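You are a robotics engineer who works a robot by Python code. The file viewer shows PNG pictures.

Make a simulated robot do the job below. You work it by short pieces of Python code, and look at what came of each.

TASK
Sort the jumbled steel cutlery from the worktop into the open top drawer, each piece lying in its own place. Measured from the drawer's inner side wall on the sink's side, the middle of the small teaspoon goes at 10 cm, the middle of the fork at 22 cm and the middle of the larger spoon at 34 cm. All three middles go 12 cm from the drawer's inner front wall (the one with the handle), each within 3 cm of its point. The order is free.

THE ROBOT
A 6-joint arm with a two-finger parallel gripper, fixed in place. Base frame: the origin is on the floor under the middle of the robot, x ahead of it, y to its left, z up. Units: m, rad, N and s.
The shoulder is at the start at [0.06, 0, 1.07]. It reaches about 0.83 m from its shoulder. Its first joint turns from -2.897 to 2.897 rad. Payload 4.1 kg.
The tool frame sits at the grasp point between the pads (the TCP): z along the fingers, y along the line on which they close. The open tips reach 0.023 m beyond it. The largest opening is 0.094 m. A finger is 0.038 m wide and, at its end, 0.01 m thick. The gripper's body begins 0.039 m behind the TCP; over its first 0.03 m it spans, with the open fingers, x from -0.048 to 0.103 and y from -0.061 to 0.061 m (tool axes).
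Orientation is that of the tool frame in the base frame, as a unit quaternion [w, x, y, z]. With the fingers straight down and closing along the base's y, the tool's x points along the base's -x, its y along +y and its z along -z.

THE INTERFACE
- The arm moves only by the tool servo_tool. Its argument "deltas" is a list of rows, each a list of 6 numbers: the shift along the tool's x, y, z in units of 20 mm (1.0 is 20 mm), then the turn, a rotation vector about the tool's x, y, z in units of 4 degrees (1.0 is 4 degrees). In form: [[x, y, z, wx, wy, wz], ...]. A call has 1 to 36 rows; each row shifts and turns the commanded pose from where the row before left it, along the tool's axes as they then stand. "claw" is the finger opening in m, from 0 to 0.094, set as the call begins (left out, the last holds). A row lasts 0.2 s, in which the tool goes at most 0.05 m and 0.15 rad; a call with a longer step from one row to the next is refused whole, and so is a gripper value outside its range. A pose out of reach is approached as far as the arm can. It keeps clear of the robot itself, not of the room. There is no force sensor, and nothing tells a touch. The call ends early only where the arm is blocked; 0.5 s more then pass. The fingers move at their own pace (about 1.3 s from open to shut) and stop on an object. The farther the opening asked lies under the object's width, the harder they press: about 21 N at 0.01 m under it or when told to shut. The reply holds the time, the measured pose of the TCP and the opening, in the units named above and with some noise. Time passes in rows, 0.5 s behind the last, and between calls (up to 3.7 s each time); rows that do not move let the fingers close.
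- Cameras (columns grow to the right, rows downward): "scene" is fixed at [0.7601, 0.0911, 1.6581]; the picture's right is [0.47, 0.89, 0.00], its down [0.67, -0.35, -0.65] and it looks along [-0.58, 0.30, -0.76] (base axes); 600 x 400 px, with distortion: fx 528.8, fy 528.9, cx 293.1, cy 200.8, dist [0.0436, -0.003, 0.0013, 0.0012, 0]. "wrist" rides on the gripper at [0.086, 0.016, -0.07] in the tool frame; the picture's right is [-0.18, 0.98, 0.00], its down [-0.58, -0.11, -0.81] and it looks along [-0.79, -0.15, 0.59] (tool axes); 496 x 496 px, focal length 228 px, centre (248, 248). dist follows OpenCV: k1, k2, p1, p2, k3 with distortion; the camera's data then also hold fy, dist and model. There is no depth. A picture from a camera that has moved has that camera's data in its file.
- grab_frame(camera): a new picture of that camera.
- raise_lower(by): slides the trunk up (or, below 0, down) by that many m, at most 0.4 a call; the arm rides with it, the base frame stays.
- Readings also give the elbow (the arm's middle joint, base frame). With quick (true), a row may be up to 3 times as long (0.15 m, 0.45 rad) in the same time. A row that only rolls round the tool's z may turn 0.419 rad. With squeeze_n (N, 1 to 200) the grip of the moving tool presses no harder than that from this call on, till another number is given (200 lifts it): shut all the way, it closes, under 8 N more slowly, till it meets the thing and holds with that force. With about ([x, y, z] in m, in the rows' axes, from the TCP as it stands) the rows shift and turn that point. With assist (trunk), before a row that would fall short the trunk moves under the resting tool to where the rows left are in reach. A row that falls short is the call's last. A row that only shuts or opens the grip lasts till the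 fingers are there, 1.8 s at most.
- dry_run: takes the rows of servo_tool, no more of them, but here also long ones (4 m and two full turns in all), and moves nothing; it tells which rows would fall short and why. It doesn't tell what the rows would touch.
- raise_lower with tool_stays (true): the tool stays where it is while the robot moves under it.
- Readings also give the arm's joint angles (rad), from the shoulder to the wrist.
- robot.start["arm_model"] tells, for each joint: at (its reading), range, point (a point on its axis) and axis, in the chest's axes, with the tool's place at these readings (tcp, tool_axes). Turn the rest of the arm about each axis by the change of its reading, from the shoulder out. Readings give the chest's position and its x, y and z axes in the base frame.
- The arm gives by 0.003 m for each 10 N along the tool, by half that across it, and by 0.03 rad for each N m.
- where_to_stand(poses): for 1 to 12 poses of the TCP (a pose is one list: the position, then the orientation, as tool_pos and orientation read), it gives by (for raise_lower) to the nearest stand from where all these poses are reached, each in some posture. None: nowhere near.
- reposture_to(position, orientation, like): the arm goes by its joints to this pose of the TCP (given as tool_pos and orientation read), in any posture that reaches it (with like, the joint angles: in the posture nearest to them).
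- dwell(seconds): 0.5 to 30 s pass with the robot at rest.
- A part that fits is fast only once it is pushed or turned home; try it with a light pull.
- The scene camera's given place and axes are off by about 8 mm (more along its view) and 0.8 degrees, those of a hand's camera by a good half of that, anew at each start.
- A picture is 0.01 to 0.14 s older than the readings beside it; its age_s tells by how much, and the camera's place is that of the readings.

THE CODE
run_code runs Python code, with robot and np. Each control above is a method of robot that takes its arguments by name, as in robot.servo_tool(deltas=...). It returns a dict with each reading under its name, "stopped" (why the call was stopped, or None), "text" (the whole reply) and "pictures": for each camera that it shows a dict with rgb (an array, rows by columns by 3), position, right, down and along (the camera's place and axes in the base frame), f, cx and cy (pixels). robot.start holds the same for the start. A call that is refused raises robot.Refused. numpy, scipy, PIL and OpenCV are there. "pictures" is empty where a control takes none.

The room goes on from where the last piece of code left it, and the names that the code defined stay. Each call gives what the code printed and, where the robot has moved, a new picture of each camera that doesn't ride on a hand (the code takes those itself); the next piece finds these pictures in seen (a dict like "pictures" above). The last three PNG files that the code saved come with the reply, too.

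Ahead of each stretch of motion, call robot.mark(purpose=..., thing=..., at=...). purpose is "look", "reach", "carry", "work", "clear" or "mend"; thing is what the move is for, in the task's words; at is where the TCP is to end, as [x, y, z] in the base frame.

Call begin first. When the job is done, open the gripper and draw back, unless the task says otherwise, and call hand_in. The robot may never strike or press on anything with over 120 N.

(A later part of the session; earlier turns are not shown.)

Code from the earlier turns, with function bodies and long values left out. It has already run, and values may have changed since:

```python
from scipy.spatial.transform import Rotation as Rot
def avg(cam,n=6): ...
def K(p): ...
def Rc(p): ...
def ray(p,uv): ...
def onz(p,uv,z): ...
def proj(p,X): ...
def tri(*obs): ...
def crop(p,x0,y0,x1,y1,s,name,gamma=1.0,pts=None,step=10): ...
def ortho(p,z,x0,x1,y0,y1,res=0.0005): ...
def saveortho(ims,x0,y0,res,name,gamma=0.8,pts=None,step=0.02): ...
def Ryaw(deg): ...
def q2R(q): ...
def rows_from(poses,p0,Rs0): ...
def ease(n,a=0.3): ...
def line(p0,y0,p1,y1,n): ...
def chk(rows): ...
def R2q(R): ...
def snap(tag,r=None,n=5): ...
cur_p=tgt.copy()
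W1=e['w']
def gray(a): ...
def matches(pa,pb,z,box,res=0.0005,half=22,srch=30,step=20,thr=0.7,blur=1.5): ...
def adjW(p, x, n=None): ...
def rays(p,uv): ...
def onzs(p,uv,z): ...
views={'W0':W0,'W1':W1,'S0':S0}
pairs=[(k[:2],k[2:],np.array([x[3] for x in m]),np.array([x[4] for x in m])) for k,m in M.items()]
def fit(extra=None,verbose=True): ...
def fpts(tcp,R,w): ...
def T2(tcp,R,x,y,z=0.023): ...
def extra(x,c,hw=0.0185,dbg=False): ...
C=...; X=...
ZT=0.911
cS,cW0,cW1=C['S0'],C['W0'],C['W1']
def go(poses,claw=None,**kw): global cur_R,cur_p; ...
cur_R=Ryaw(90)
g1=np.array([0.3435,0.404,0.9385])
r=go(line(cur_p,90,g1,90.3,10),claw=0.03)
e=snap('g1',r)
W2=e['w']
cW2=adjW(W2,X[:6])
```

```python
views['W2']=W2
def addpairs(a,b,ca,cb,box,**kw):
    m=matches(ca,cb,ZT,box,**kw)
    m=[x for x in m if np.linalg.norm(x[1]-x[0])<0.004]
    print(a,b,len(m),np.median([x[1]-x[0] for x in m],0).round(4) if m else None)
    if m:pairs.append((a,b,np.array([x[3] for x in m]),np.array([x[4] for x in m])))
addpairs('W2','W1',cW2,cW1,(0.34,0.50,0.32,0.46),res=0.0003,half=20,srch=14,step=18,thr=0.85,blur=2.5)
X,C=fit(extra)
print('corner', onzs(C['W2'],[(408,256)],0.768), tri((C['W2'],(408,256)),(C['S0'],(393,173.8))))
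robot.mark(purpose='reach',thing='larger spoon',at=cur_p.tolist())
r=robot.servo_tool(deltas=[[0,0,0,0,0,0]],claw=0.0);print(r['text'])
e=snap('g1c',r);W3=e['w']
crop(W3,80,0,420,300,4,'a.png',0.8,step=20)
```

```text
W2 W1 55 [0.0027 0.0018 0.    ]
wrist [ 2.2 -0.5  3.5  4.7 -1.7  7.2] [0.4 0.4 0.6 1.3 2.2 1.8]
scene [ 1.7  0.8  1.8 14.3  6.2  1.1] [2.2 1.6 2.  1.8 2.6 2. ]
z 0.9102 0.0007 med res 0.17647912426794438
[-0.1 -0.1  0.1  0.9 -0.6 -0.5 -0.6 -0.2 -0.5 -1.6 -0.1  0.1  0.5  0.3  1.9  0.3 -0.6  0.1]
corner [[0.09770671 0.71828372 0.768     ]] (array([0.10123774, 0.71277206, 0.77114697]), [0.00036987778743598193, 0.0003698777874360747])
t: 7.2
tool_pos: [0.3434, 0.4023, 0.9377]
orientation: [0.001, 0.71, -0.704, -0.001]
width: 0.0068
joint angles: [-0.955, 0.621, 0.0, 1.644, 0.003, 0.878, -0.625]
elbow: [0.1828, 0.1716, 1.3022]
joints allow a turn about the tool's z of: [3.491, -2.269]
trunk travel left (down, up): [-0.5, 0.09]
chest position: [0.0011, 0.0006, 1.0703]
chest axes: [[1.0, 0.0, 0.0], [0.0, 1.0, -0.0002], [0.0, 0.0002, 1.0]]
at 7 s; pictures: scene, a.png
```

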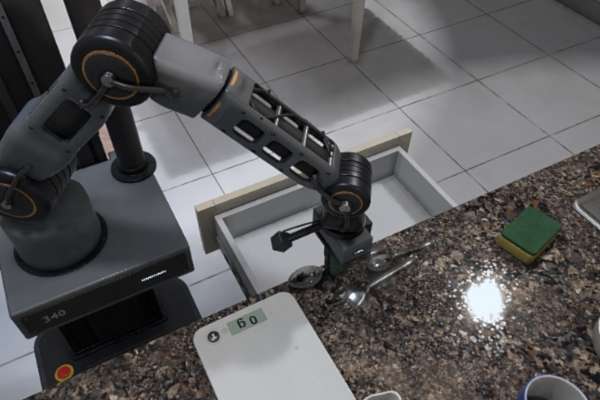

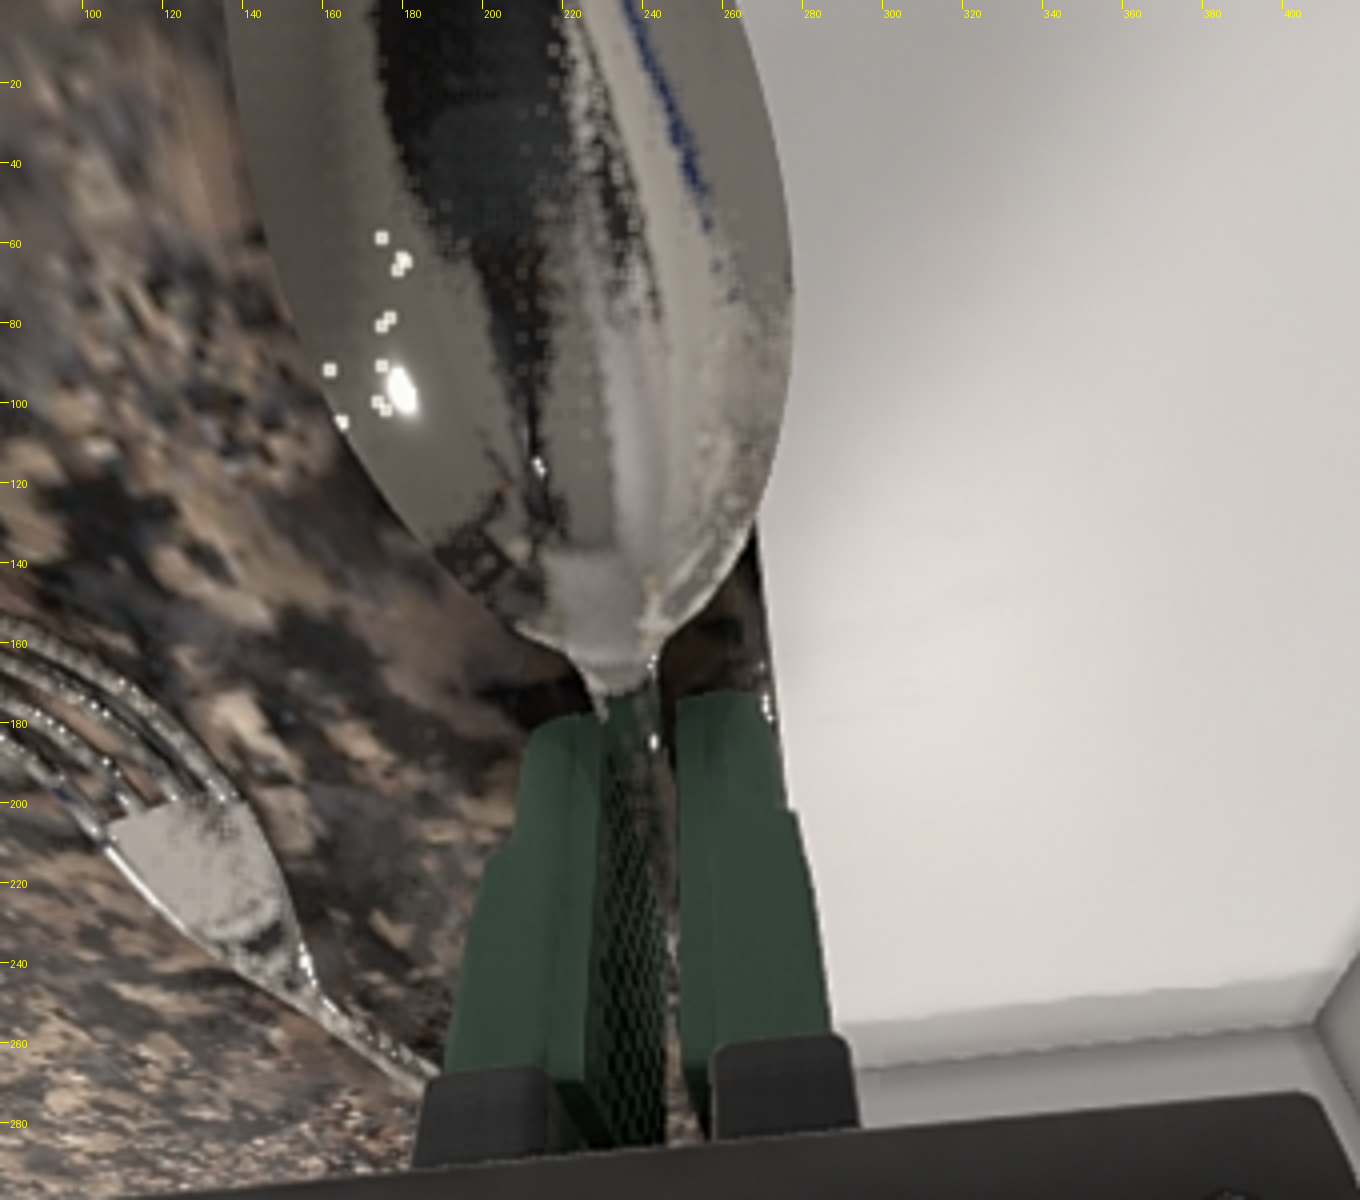

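```python
ZT=0.9102;XF,YS,ZF=0.100,0.7135,0.770
def prof(N,a,b,acc=0.35):
    t=(np.arange(2000)+.5)/2000
    v=np.sin(np.minimum(1,np.minimum(t,1-t)/acc)*np.pi/2)**1.3
    s=np.concatenate([[0],np.cumsum(v)]);s/=s[-1]
    return np.interp((np.arange(1,N+1)-a)/(b-a),np.linspace(0,1,2001),s)
def arc(p0,R_0,p1,R_1,ztop,N,up,lat,down,rot=None,bulge=None):
    p0=np.array(p0,float);p1=np.array(p1,float)
    su=prof(N,*up);sl=prof(N,*lat);sd=prof(N,*down);sr=prof(N,*(rot or lat),acc=0.25)
    w=Rot.from_matrix(R_1@R_0.T).as_rotvec();out=[]
    for i in range(N):
        p=p0+(p1-p0)*sl[i];p[2]=p0[2]+(ztop-p0[2])*su[i]+(p1[2]-ztop)*sd[i]
        if bulge is not None:p=p+np.array(bulge[0])*(prof(N,*bulge[1])[i]-prof(N,*bulge[2])[i])
        out.append((p,Rot.from_rotvec(w*sr[i]).as_matrix()@R_0))
    return out
def show(poses,pts):
    for i,(p,R) in enumerate(poses): print(i,p.round(3),[(p+R@np.array(q)).round(3).tolist() for q in pts])
p1=np.array([XF+0.118,YS-0.34,0.822])
poses=arc(cur_p,cur_R,p1,Ryaw(0),0.985,25,(0,6),(2,17),(13,25),bulge=([-0.008,0,0],(4,15),(20,25)))
show(poses,[(0.091,0,0.015),(-0.095,0,0.027),(0.105,0.016,-0.05)])
rows=rows_from(poses,cur_p,cur_R);chk(rows);print(robot.dry_run(deltas=rows)['text'])
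```

```text
0 [0.344 0.404 0.942] [[0.344, 0.313, 0.927], [0.343, 0.499, 0.915], [0.328, 0.299, 0.992]]
1 [0.344 0.404 0.951] [[0.344, 0.313, 0.936], [0.343, 0.499, 0.924], [0.328, 0.299, 1.001]]
2 [0.342 0.404 0.962] [[0.341, 0.313, 0.947], [0.344, 0.499, 0.935], [0.325, 0.299, 1.012]]
3 [0.338 0.403 0.973] [[0.331, 0.312, 0.958], [0.346, 0.497, 0.946], [0.314, 0.299, 1.023]]
4 [0.331 0.401 0.982] [[0.314, 0.312, 0.967], [0.349, 0.494, 0.955], [0.296, 0.301, 1.032]]
5 [0.321 0.399 0.985] [[0.292, 0.312, 0.97], [0.351, 0.489, 0.958], [0.273, 0.304, 1.035]]
6 [0.309 0.396 0.985] [[0.269, 0.314, 0.97], [0.35, 0.481, 0.958], [0.249, 0.308, 1.035]]
7 [0.296 0.393 0.985] [[0.246, 0.317, 0.97], [0.348, 0.472, 0.958], [0.225, 0.314, 1.035]]
8 [0.283 0.39  0.985] [[0.223, 0.322, 0.97], [0.346, 0.462, 0.958], [0.202, 0.322, 1.035]]
9 [0.27  0.387 0.985] [[0.202, 0.327, 0.97], [0.342, 0.45, 0.958], [0.181, 0.33, 1.035]]
10 [0.258 0.384 0.985] [[0.182, 0.334, 0.97], [0.337, 0.437, 0.958], [0.161, 0.339, 1.035]]
11 [0.245 0.382 0.985] [[0.163, 0.341, 0.97], [0.33, 0.423, 0.958], [0.143, 0.35, 1.035]]
12 [0.233 0.379 0.985] [[0.146, 0.35, 0.97], [0.323, 0.409, 0.958], [0.128, 0.361, 1.035]]
13 [0.222 0.376 0.983] [[0.133, 0.359, 0.968], [0.316, 0.395, 0.956], [0.116, 0.372, 1.033]]
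14 [0.215 0.375 0.974] [[0.124, 0.367, 0.959], [0.31, 0.383, 0.947], [0.109, 0.382, 1.024]]
15 [0.211 0.374 0.96 ] [[0.12, 0.372, 0.945], [0.306, 0.375, 0.933], [0.106, 0.388, 1.01]]
16 [0.21  0.374 0.942] [[0.119, 0.374, 0.927], [0.305, 0.374, 0.915], [0.105, 0.39, 0.992]]
17 [0.21  0.374 0.923] [[0.119, 0.374, 0.908], [0.305, 0.374, 0.896], [0.105, 0.39, 0.973]]
18 [0.21  0.374 0.904] [[0.119, 0.374, 0.888], [0.305, 0.374, 0.876], [0.105, 0.39, 0.954]]
19 [0.21  0.374 0.884] [[0.119, 0.374, 0.869], [0.305, 0.374, 0.857], [0.105, 0.39, 0.934]]
20 [0.211 0.374 0.865] [[0.12, 0.374, 0.85], [0.306, 0.374, 0.838], [0.106, 0.39, 0.915]]
21 [0.213 0.374 0.847] [[0.122, 0.374, 0.832], [0.308, 0.374, 0.82], [0.108, 0.39, 0.897]]
22 [0.215 0.374 0.833] [[0.124, 0.374, 0.818], [0.31, 0.374, 0.806], [0.11, 0.39, 0.883]]
23 [0.217 0.374 0.824] [[0.126, 0.374, 0.809], [0.312, 0.374, 0.797], [0.112, 0.39, 0.874]]
24 [0.218 0.374 0.822] [[0.127, 0.374, 0.807], [0.313, 0.374, 0.795], [0.113, 0.39, 0.872]]
rows 25 max step 0.019159290872711513 max turn 0.13259348360374004
every row is in reach
at 7 s; pictures: scene
```

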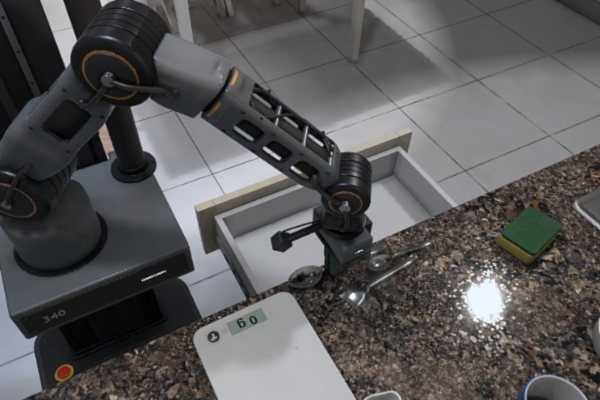

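```python
robot.mark(purpose='carry',thing='larger spoon',at=[0.218,0.3735,0.798])
r=go(poses)
e=snap('p1h',r);W4=e['w'];S4=e['s']
crop(W4,0,0,496,300,3,'a.png',1.0,step=20)
crop(S4,180,110,460,330,5,'b.png',0.7)
```

```text
rows 25 max step 0.019159290872711513 max turn 0.13259348360374004
t: 12.5
tool_pos: [0.2182, 0.3723, 0.8214]
orientation: [-0.001, 0.0, 1.0, -0.002]
width: 0.0068
joint angles: [-1.169, 0.696, 0.0, 2.0, 0.002, 0.449, 1.168]
elbow: [0.1514, 0.21, 1.2855]
joints allow a turn about the tool's z of: [1.745, -4.189]
trunk travel left (down, up): [-0.5, 0.09]
chest position: [0.0011, 0.0006, 1.0703]
chest axes: [[1.0, 0.0, 0.0], [0.0, 1.0, -0.0002], [0.0, 0.0002, 1.0]]
stopped None err mm [ 0.2 -1.2 -0.6] rot err deg [-0.23  0.11  0.  ]
at 13 s; pictures: scene, a.png, b.png
```

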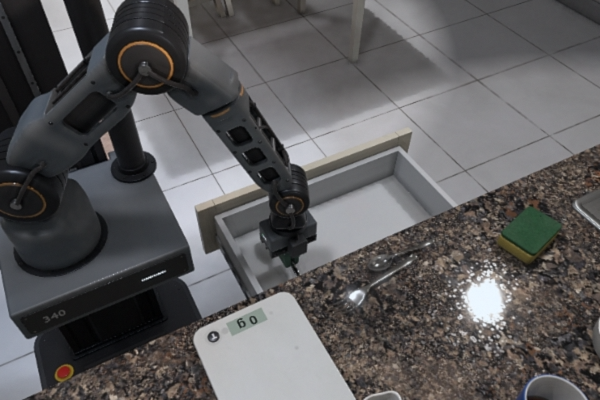

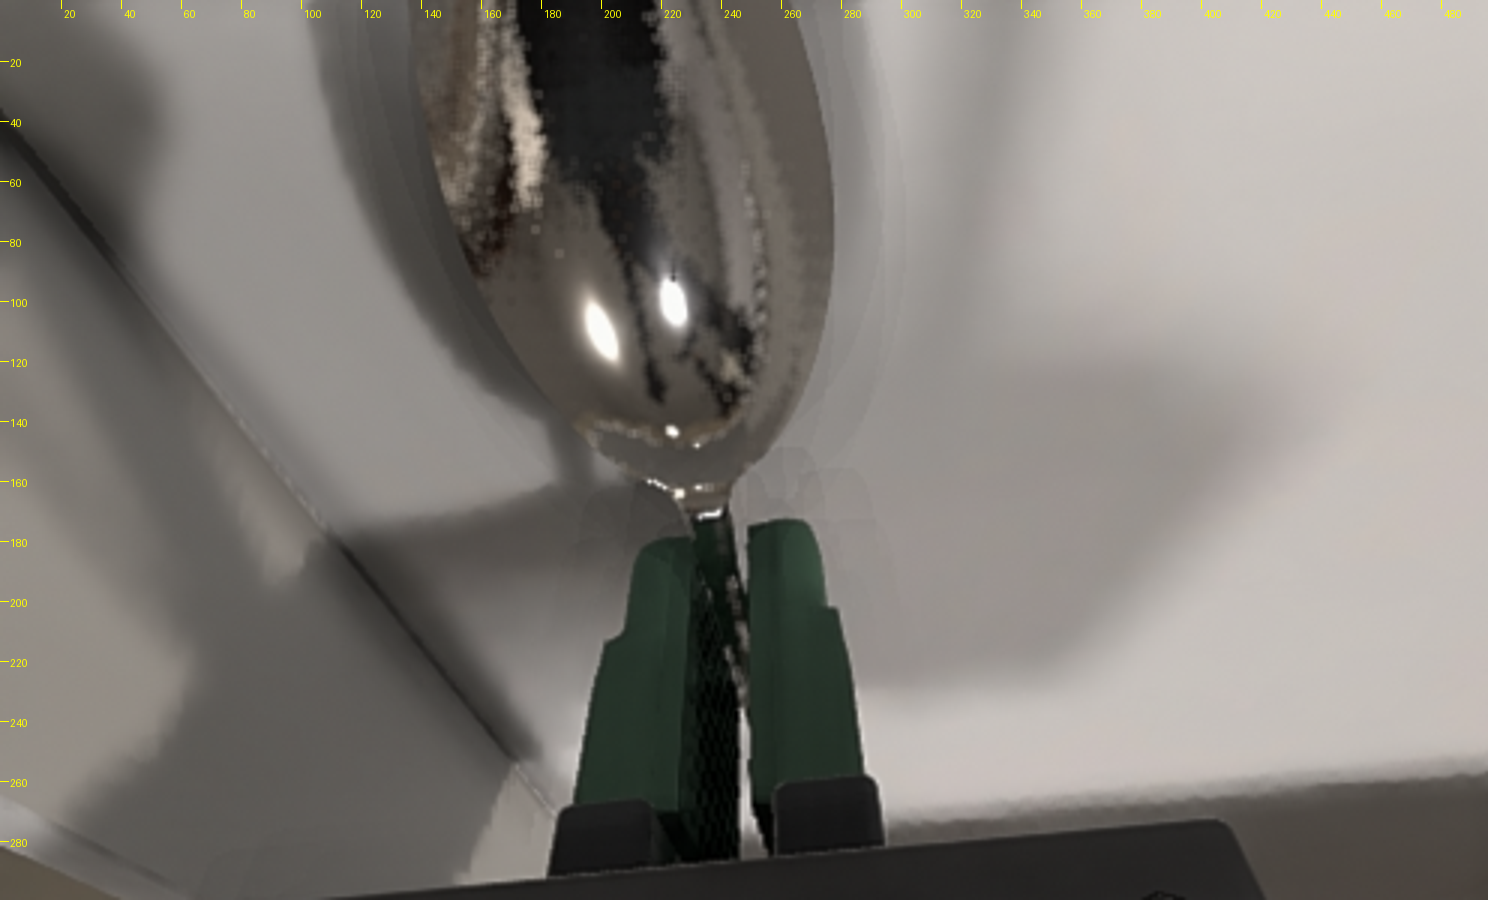

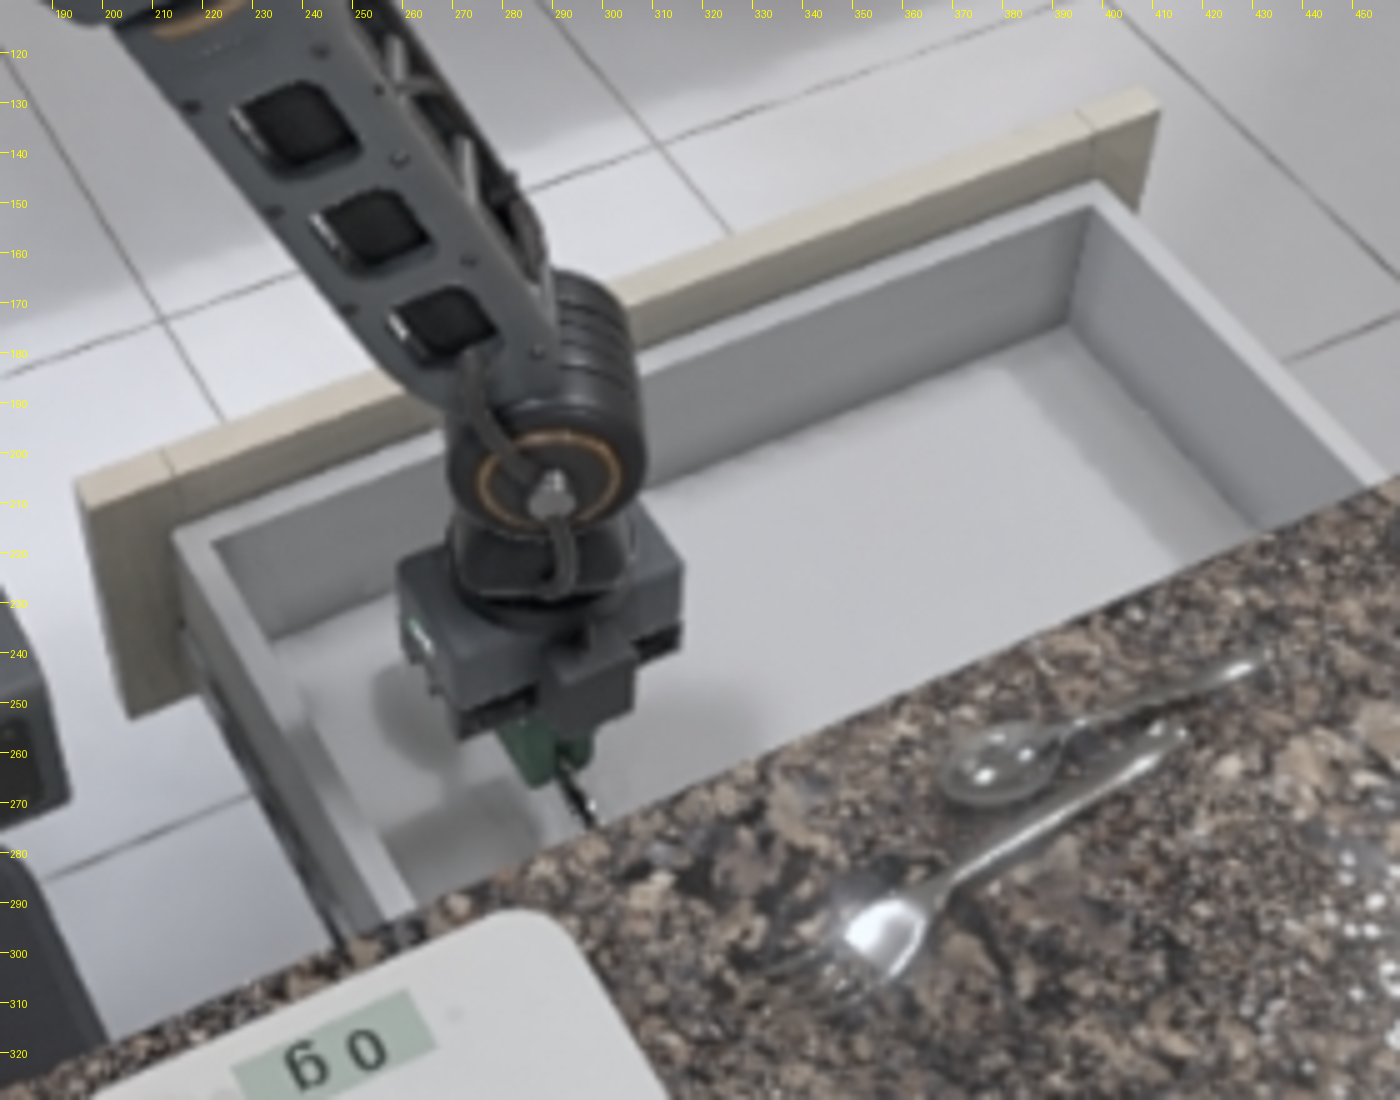

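```python
cW4=adjW(W4,X[:6]);cS=C['S0'];cW0=C['W0'];cW1=C['W1']
for z in (0.764,0.768,0.772,0.776):
    print(z,'W4',onzs(cW4,[(2,42),(113,182),(183,268)],z)[:,:2].round(4).tolist(),'S',onzs(cS,[(233.5,237.8)],z)[:,:2].round(4).tolist(),'W0',onzs(cW0,[(250,156),(218,10)],z)[:,:2].round(4).tolist())
print(cW4['position'])
for z in (0.84,0.845,0.85):print(z,onzs(cS,[(221.5,217.8),(261,288.5)],z)[:,:2].round(4).tolist(),onzs(cW0,[(239.5,153),(206,2)],z)[:,:2].round(4).tolist())
```

```text
0.764 W4 [[0.1403, 0.2865], [0.2107, 0.2857], [0.3196, 0.2863]] S [[0.0953, 0.3075]] W0 [[0.3937, 0.2953], [0.1538, 0.2919]]
0.768 W4 [[0.1401, 0.2898], [0.2082, 0.2891], [0.3137, 0.2897]] S [[0.0983, 0.3066]] W0 [[0.3913, 0.2958], [0.1534, 0.2924]]
0.772 W4 [[0.1399, 0.2932], [0.2058, 0.2925], [0.3077, 0.2931]] S [[0.1013, 0.3056]] W0 [[0.3889, 0.2962], [0.1529, 0.2928]]
0.776 W4 [[0.1398, 0.2966], [0.2033, 0.2959], [0.3017, 0.2964]] S [[0.1042, 0.3046]] W0 [[0.3865, 0.2966], [0.1525, 0.2932]]
[0.13522381 0.39019498 0.88763181]
0.84 [[0.0943, 0.2884], [0.2803, 0.2867]] [[0.3377, 0.2845], [0.1362, 0.2879]]
0.845 [[0.0984, 0.2872], [0.2833, 0.2855]] [[0.3348, 0.2852], [0.1358, 0.2886]]
0.85 [[0.1025, 0.286], [0.2862, 0.2843]] [[0.3319, 0.286], [0.1353, 0.2893]]
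at 13 s; pictures: none, as the robot has not moved
```

```python
p1=np.array([0.218,0.3745,0.7968])
r=go(line(cur_p,0,p1,0,5))
e=snap('p1',r);W5=e['w']
crop(W5,0,0,496,300,3,'a.png',1.0,step=20)
```

```text
rows 5 max step 0.006717265975949297 max turn 0.0
t: 14.1
tool_pos: [0.2166, 0.3743, 0.7974]
orientation: [-0.001, 0.0, 1.0, -0.002]
width: 0.0068
joint angles: [-1.175, 0.763, 0.0, 1.981, 0.002, 0.4, 1.173]
elbow: [0.1526, 0.222, 1.2698]
joints allow a turn about the tool's z of: [1.745, -4.189]
trunk travel left (down, up): [-0.5, 0.09]
chest position: [0.0011, 0.0006, 1.0703]
chest axes: [[1.0, 0.0, 0.0], [0.0, 1.0, -0.0002], [0.0, 0.0002, 1.0]]
stopped None err mm [-1.4 -0.2  0.6] rot err deg [-0.23  0.11  0.  ]
at 14 s; pictures: scene, a.png
```

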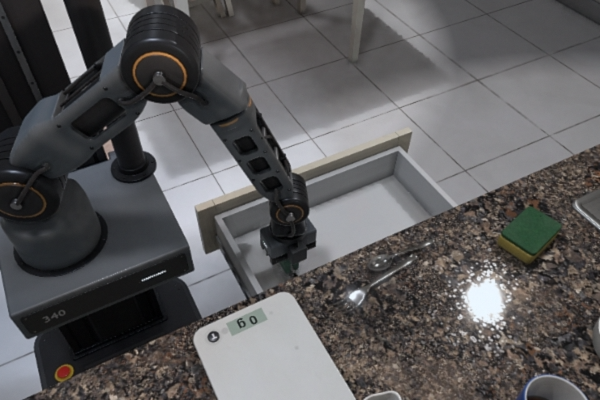

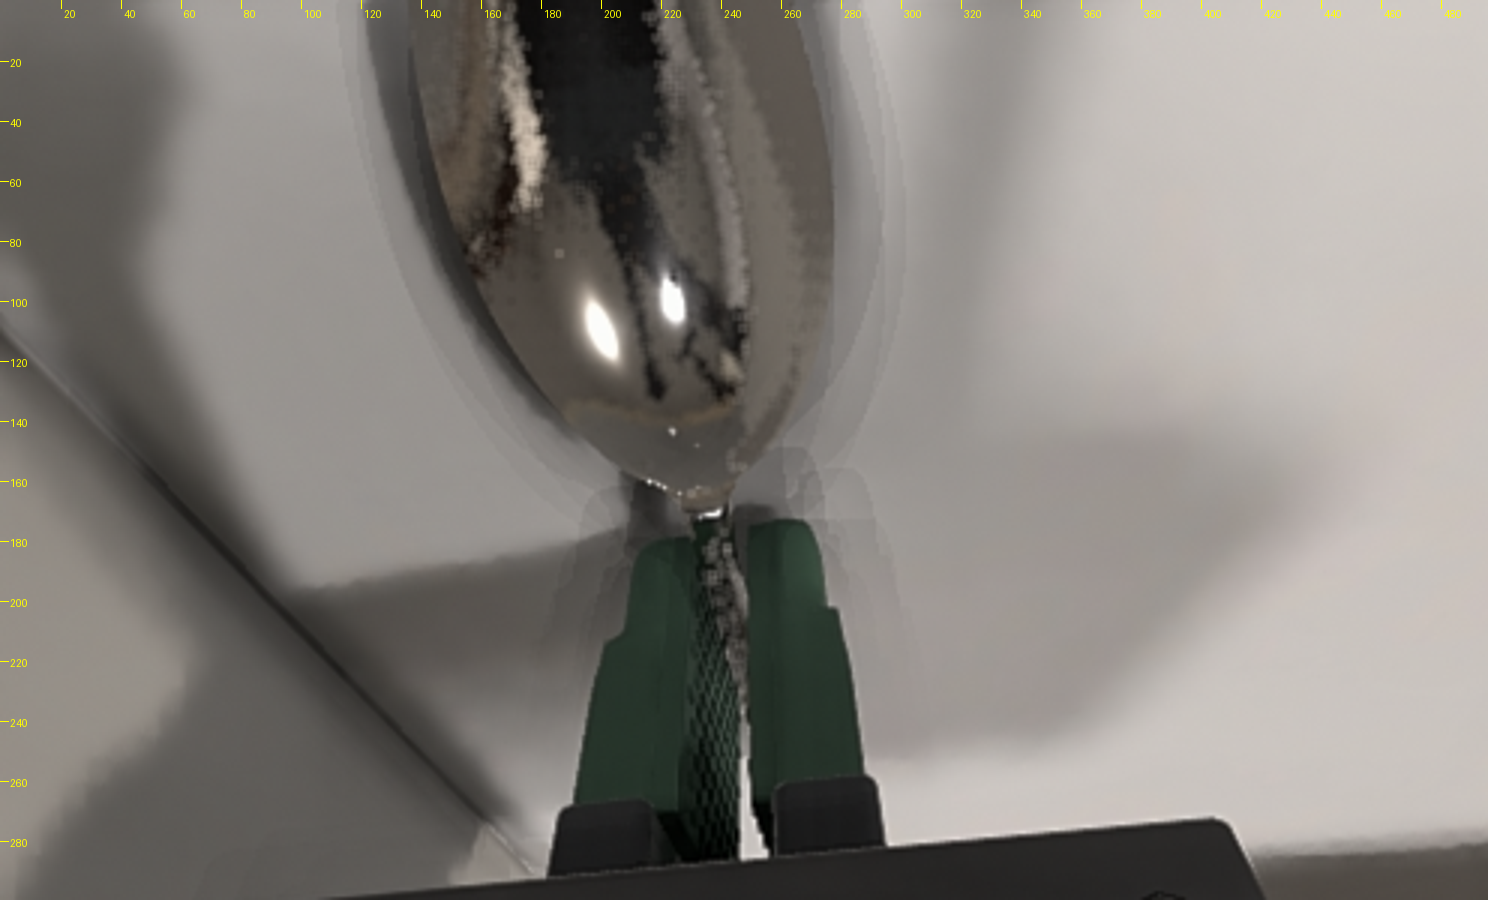

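```python
cW5=adjW(W5,X[:6])
for z in (0.760,0.764,0.768,0.772):
    print(z,'W4',onzs(cW4,[(2,42),(113,182),(183,268)],z)[:,:2].round(4).tolist(),'W5',onzs(cW5,[(1,105),(96,197),(178,289)],z)[:,:2].round(4).tolist())
print(cW5['position'],cW4['position'])
crop(W5,170,130,310,220,8,'a.png',0.7)
crop(W4,170,130,310,220,8,'b.png',0.7)
```

```text
0.76 W4 [[0.1404, 0.2831], [0.2131, 0.2823], [0.3256, 0.283]] W5 [[0.1552, 0.2831], [0.2064, 0.2865], [0.3288, 0.2819]]
0.764 W4 [[0.1403, 0.2865], [0.2107, 0.2857], [0.3196, 0.2863]] W5 [[0.1544, 0.2872], [0.2037, 0.2905], [0.3215, 0.2861]]
0.768 W4 [[0.1401, 0.2898], [0.2082, 0.2891], [0.3137, 0.2897]] W5 [[0.1536, 0.2913], [0.201, 0.2945], [0.3141, 0.2903]]
0.772 W4 [[0.1399, 0.2932], [0.2058, 0.2925], [0.3077, 0.2931]] W5 [[0.1529, 0.2955], [0.1982, 0.2985], [0.3067, 0.2945]]
[0.13452837 0.39190158 0.86514178] [0.13522381 0.39019498 0.88763181]
at 14 s; pictures: a.png, b.png
```

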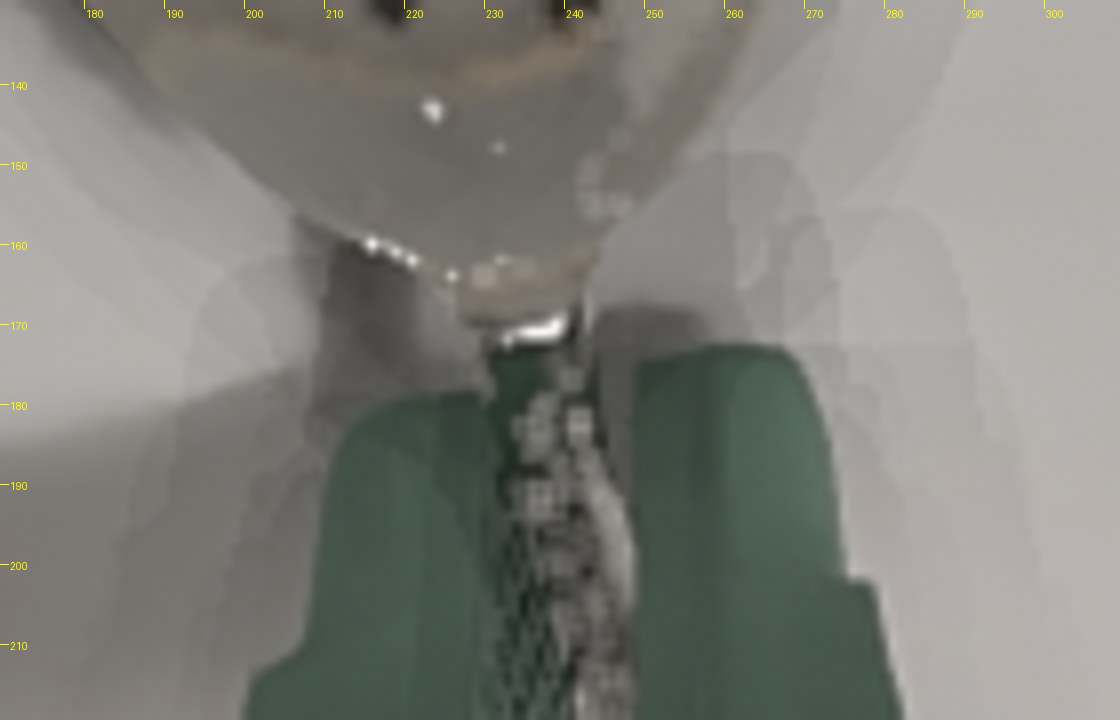

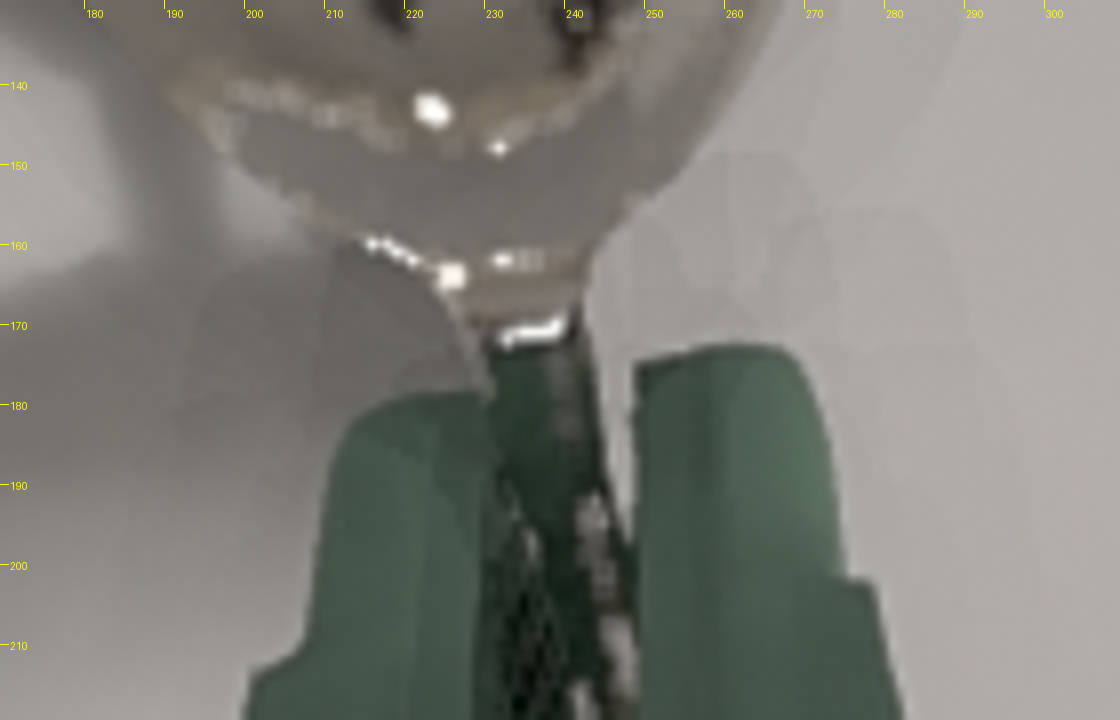

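```python
cW2=C['W2']
Sb=avg('scene',12);cSb=adjW(Sb,X[6:12])
for z,nm in ((0.916,'a.png'),(0.921,'b.png')):
    saveortho([ortho(p,z,0.355,0.435,0.37,0.51,0.000125) for p in (cW1,cW2)],0.355,0.37,0.000125,nm,step=0.005,gamma=0.7)
saveortho([ortho(cSb,z,0.355,0.435,0.37,0.51,0.000125) for z in (0.916,0.921)],0.355,0.37,0.000125,'c.png',step=0.005,gamma=0.7)
```

```text
at 14 s; pictures: a.png, b.png, c.png
```

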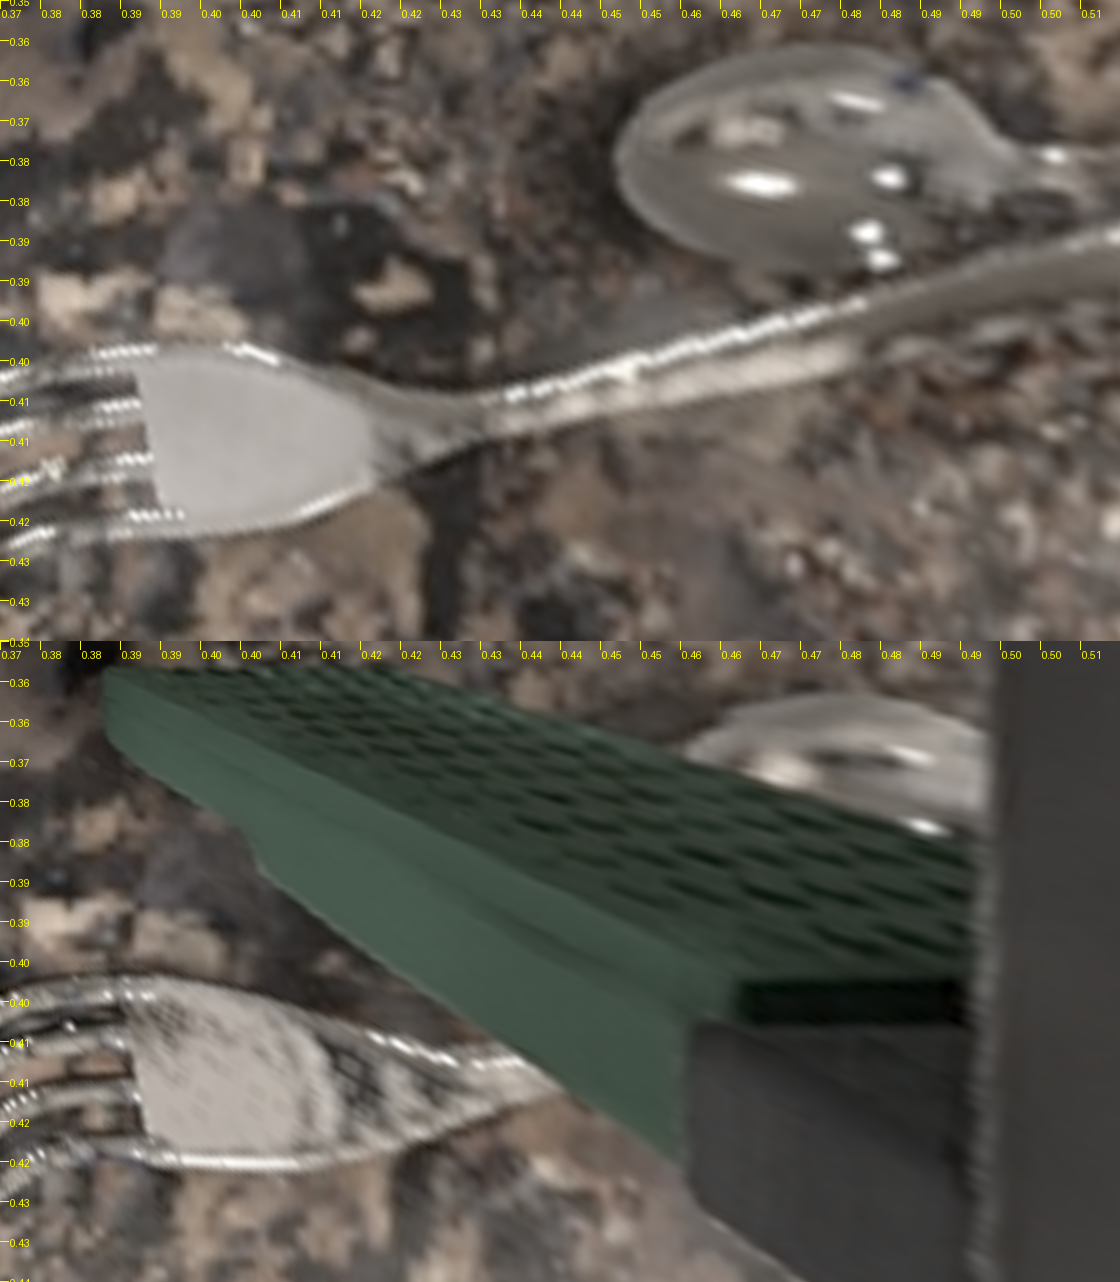

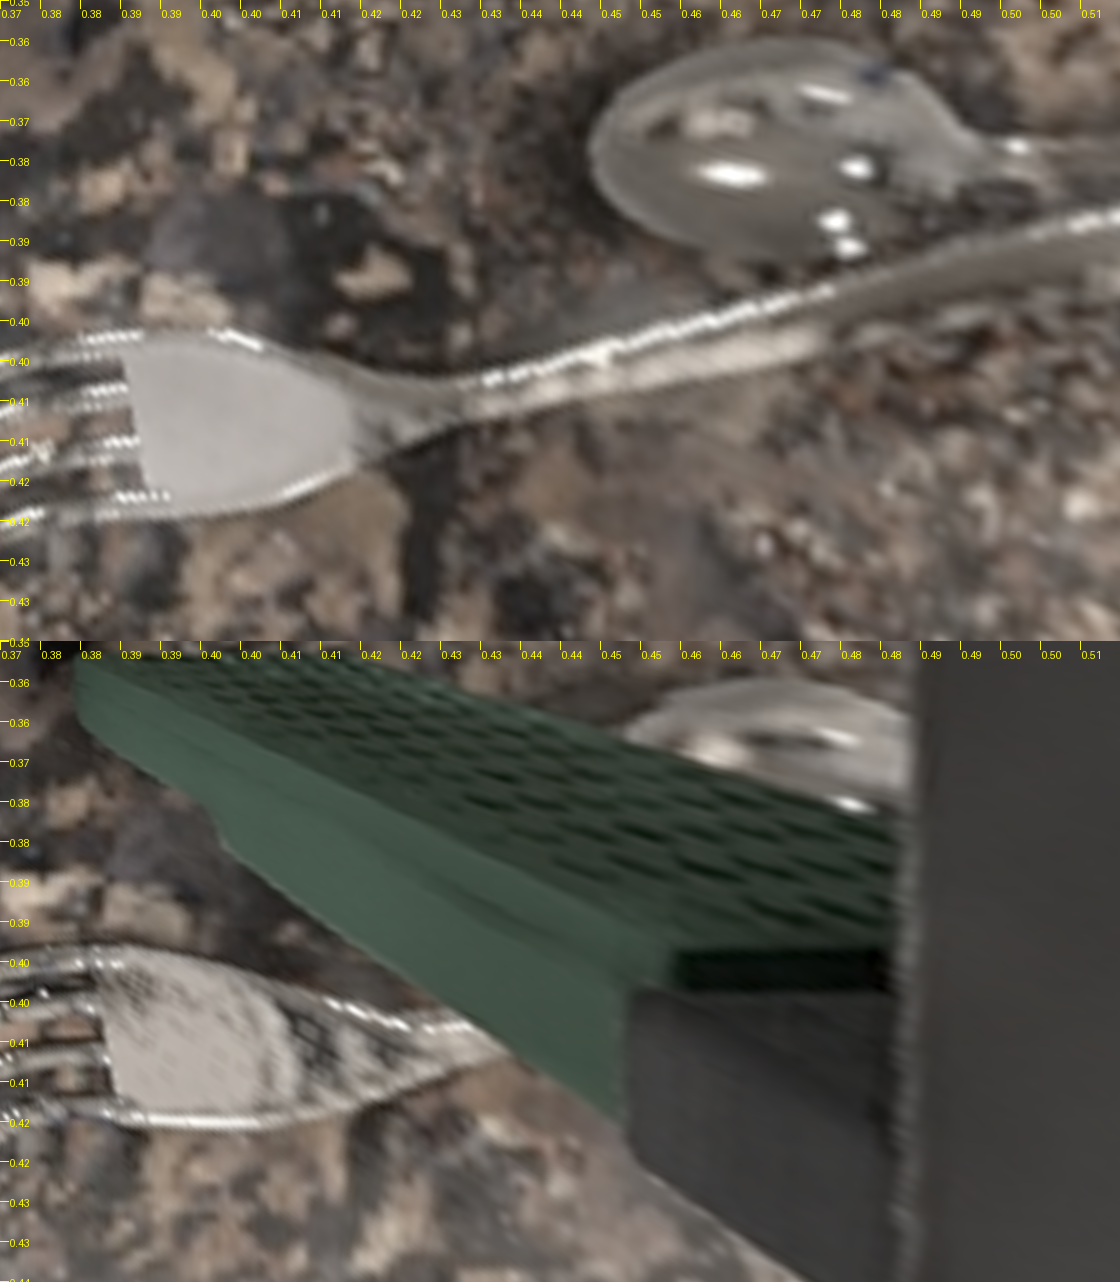

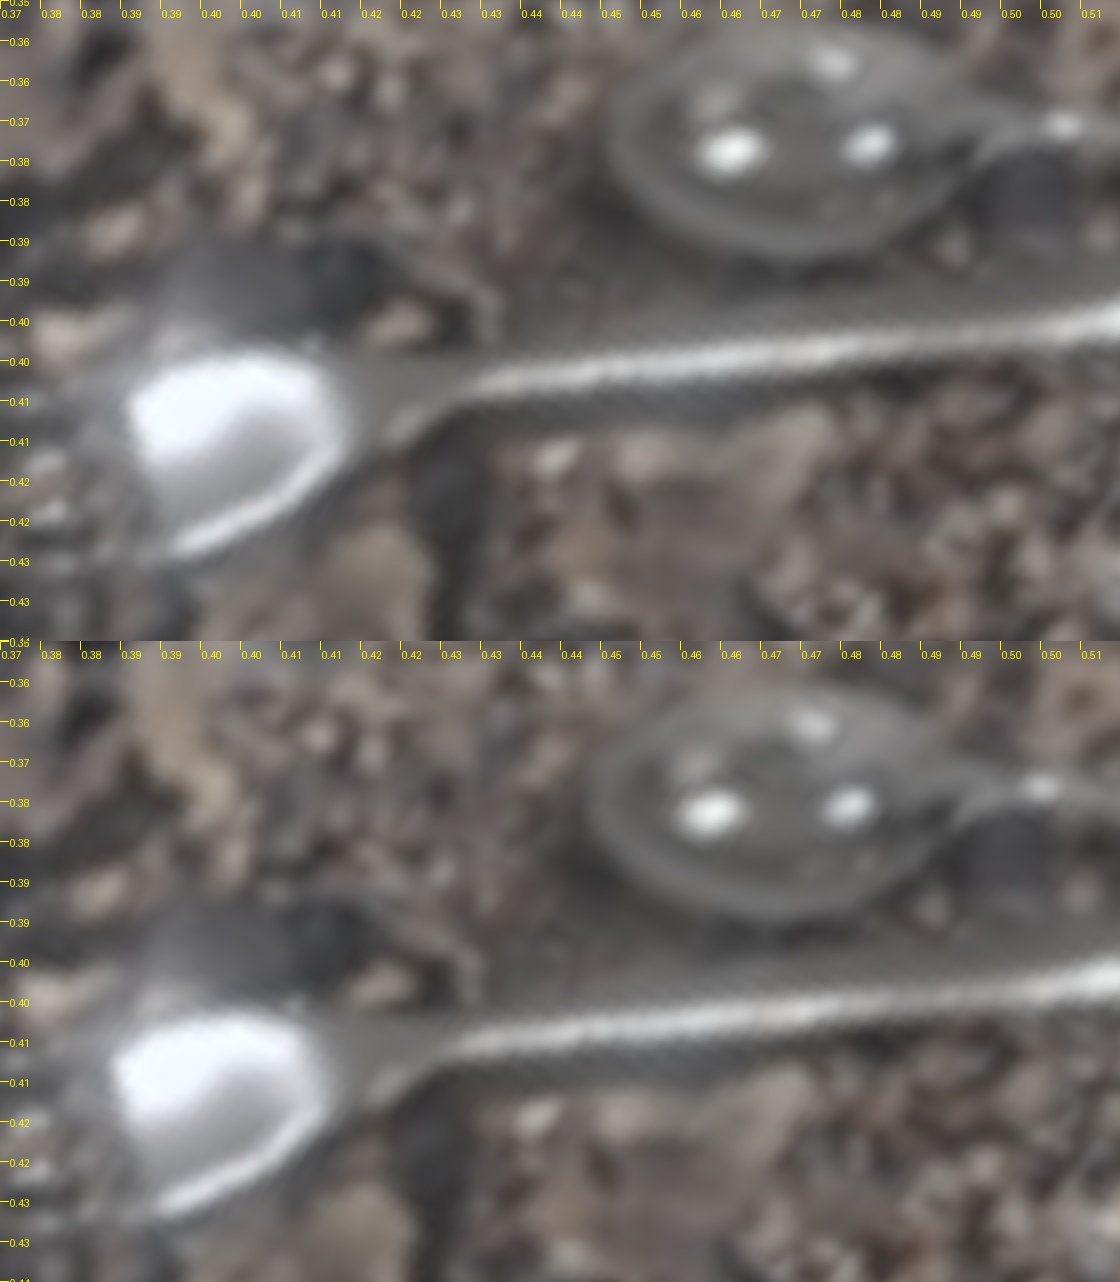

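```python
robot.mark(purpose='clear',thing='larger spoon',at=cur_p.tolist())
r=robot.servo_tool(deltas=[[0,0,0,0,0,0]],claw=0.022);print(r['text'])
e=snap('rel1',r);W6=e['w']
crop(W6,0,0,496,300,3,'a.png',1.0,step=20)
O=np.array([0.4047,0.430,0]);U=np.array([-0.165,0.986,0]);V=np.array([-0.986,-0.165,0])
hov=O+U*(-0.003)+V*(-0.002)+[0,0,0.962]
poses=arc(cur_p,cur_R,hov,Ryaw(94.5),0.985,23,(0,12),(7,21),(16,23),rot=(3,21))
show(poses,[(0,-0.025,0.023),(-0.048,-0.061,-0.039),(0.105,0.016,-0.05)])
rows=rows_from(poses,cur_p,cur_R);chk(rows);print(robot.dry_run(deltas=rows)['text'])
```

```text
t: 14.9
tool_pos: [0.2166, 0.3745, 0.7973]
orientation: [-0.001, 0.0, 1.0, -0.002]
width: 0.0221
joint angles: [-1.175, 0.763, 0.0, 1.981, 0.002, 0.4, 1.173]
elbow: [0.1497, 0.2214, 1.2685]
joints allow a turn about the tool's z of: [1.745, -4.189]
trunk travel left (down, up): [-0.5, 0.09]
chest position: [0.0011, 0.0006, 1.0703]
chest axes: [[1.0, 0.0, 0.0], [0.0, 1.0, -0.0002], [0.0, 0.0002, 1.0]]
0 [0.218 0.374 0.799] [[0.218, 0.35, 0.776], [0.266, 0.314, 0.838], [0.113, 0.39, 0.849]]
1 [0.218 0.374 0.809] [[0.218, 0.35, 0.786], [0.266, 0.314, 0.848], [0.113, 0.39, 0.859]]
2 [0.218 0.374 0.826] [[0.218, 0.35, 0.803], [0.266, 0.314, 0.865], [0.113, 0.39, 0.876]]
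3 [0.218 0.374 0.847] [[0.218, 0.35, 0.824], [0.267, 0.314, 0.886], [0.113, 0.389, 0.897]]
4 [0.218 0.374 0.869] [[0.219, 0.35, 0.846], [0.27, 0.316, 0.908], [0.112, 0.384, 0.919]]
5 [0.218 0.374 0.891] [[0.222, 0.35, 0.868], [0.274, 0.321, 0.93], [0.112, 0.376, 0.941]]
6 [0.218 0.374 0.913] [[0.224, 0.35, 0.89], [0.279, 0.327, 0.952], [0.112, 0.364, 0.963]]
7 [0.22  0.375 0.935] [[0.229, 0.352, 0.912], [0.286, 0.335, 0.974], [0.116, 0.353, 0.985]]
8 [0.227 0.377 0.956] [[0.238, 0.355, 0.933], [0.298, 0.345, 0.995], [0.126, 0.343, 1.006]]
9 [0.239 0.38  0.973] [[0.253, 0.36, 0.95], [0.313, 0.357, 1.012], [0.143, 0.335, 1.023]]
10 [0.256 0.385 0.982] [[0.272, 0.366, 0.959], [0.332, 0.37, 1.021], [0.166, 0.329, 1.032]]
11 [0.274 0.39  0.985] [[0.293, 0.373, 0.962], [0.352, 0.384, 1.024], [0.191, 0.324, 1.035]]
12 [0.294 0.396 0.985] [[0.314, 0.381, 0.962], [0.371, 0.398, 1.024], [0.219, 0.32, 1.035]]
13 [0.313 0.401 0.985] [[0.334, 0.389, 0.962], [0.389, 0.413, 1.024], [0.247, 0.317, 1.035]]
14 [0.332 0.406 0.985] [[0.355, 0.397, 0.962], [0.406, 0.427, 1.024], [0.276, 0.316, 1.035]]
15 [0.351 0.412 0.985] [[0.375, 0.405, 0.962], [0.423, 0.441, 1.024], [0.306, 0.315, 1.035]]
16 [0.369 0.417 0.984] [[0.394, 0.413, 0.961], [0.438, 0.454, 1.023], [0.336, 0.316, 1.034]]
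17 [0.386 0.421 0.98 ] [[0.411, 0.42, 0.957], [0.45, 0.466, 1.019], [0.363, 0.318, 1.03]]
18 [0.398 0.425 0.976] [[0.423, 0.425, 0.953], [0.458, 0.474, 1.015], [0.384, 0.32, 1.026]]
19 [0.405 0.427 0.971] [[0.43, 0.428, 0.948], [0.463, 0.479, 1.01], [0.396, 0.321, 1.021]]
20 [0.407 0.427 0.967] [[0.432, 0.429, 0.944], [0.464, 0.48, 1.006], [0.399, 0.321, 1.017]]
21 [0.407 0.427 0.963] [[0.432, 0.429, 0.94], [0.464, 0.48, 1.002], [0.399, 0.321, 1.013]]
22 [0.407 0.427 0.962] [[0.432, 0.429, 0.939], [0.464, 0.48, 1.001], [0.399, 0.321, 1.012]]
rows 23 max step 0.02219995555053662 max turn 0.1156338519800059
every row is in reach
at 15 s; pictures: scene, a.png
```

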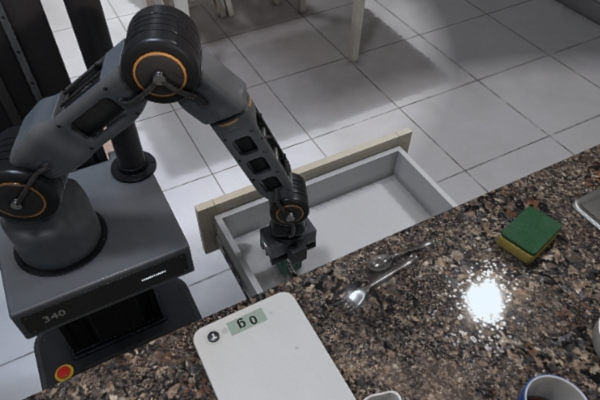

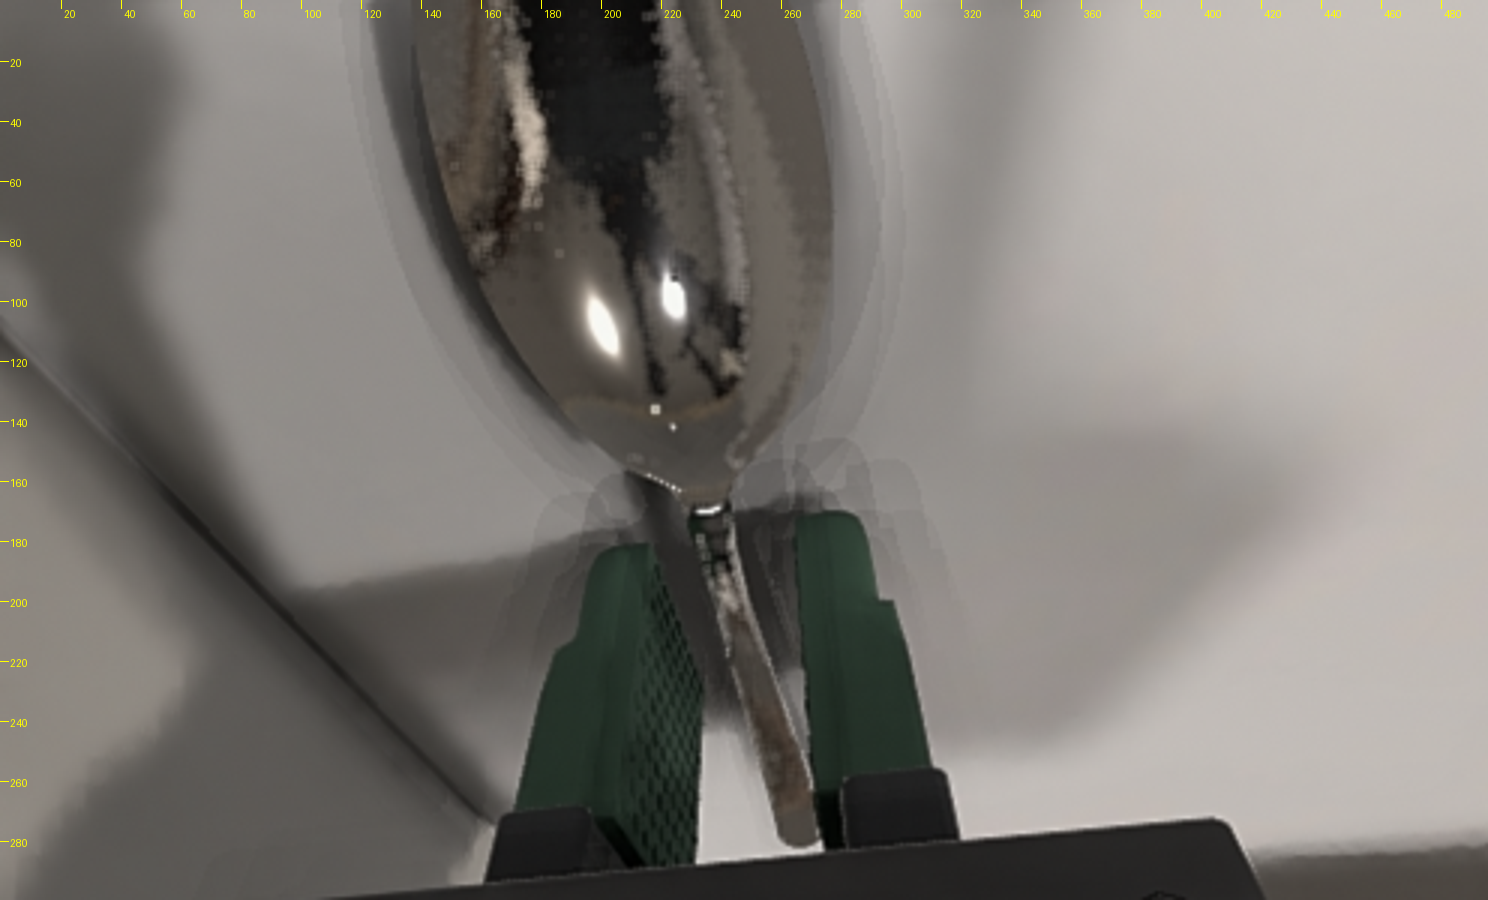

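```python
robot.mark(purpose='reach',thing='fork',at=[0.411,0.440,0.937])
r=go(poses)
e=snap('hov2',r);W7=e['w'];S7=e['s'];cW7=adjW(W7,X[:6])
crop(W7,80,0,420,300,4,'a.png',0.8,step=20)
crop(S7,180,110,460,330,5,'b.png',0.7)
saveortho([ortho(p,0.921,0.355,0.435,0.37,0.51,0.000125) for p in (cW1,cW7)],0.355,0.37,0.000125,'c.png',step=0.01,gamma=0.7)
m=matches(cW7,cW1,ZT,(0.33,0.50,0.33,0.47),res=0.0003,half=20,srch=14,step=18,thr=0.85,blur=2.5)
print(len(m),np.median([x[1]-x[0] for x in m],0))
```

```text
rows 23 max step 0.02219995555053662 max turn 0.1156338519800059
t: 20.1
tool_pos: [0.4063, 0.4263, 0.9623]
orientation: [0.001, 0.735, -0.678, -0.001]
width: 0.0221
joint angles: [-0.888, 0.747, 0.0, 1.339, 0.0, 1.058, -0.764]
elbow: [0.2111, 0.1823, 1.2723]
joints allow a turn about the tool's z of: [3.665, -2.094]
trunk travel left (down, up): [-0.5, 0.09]
chest position: [0.0011, 0.0006, 1.0703]
chest axes: [[1.0, 0.0, 0.0], [0.0, 1.0, -0.0002], [0.0, 0.0002, 1.0]]
stopped None err mm [-0.9 -1.1  0.3] rot err deg [-0.01  0.16  0.12]
137 [0.00080043 0.00074977 0.        ]
at 20 s; pictures: scene, a.png, b.png, c.png
```

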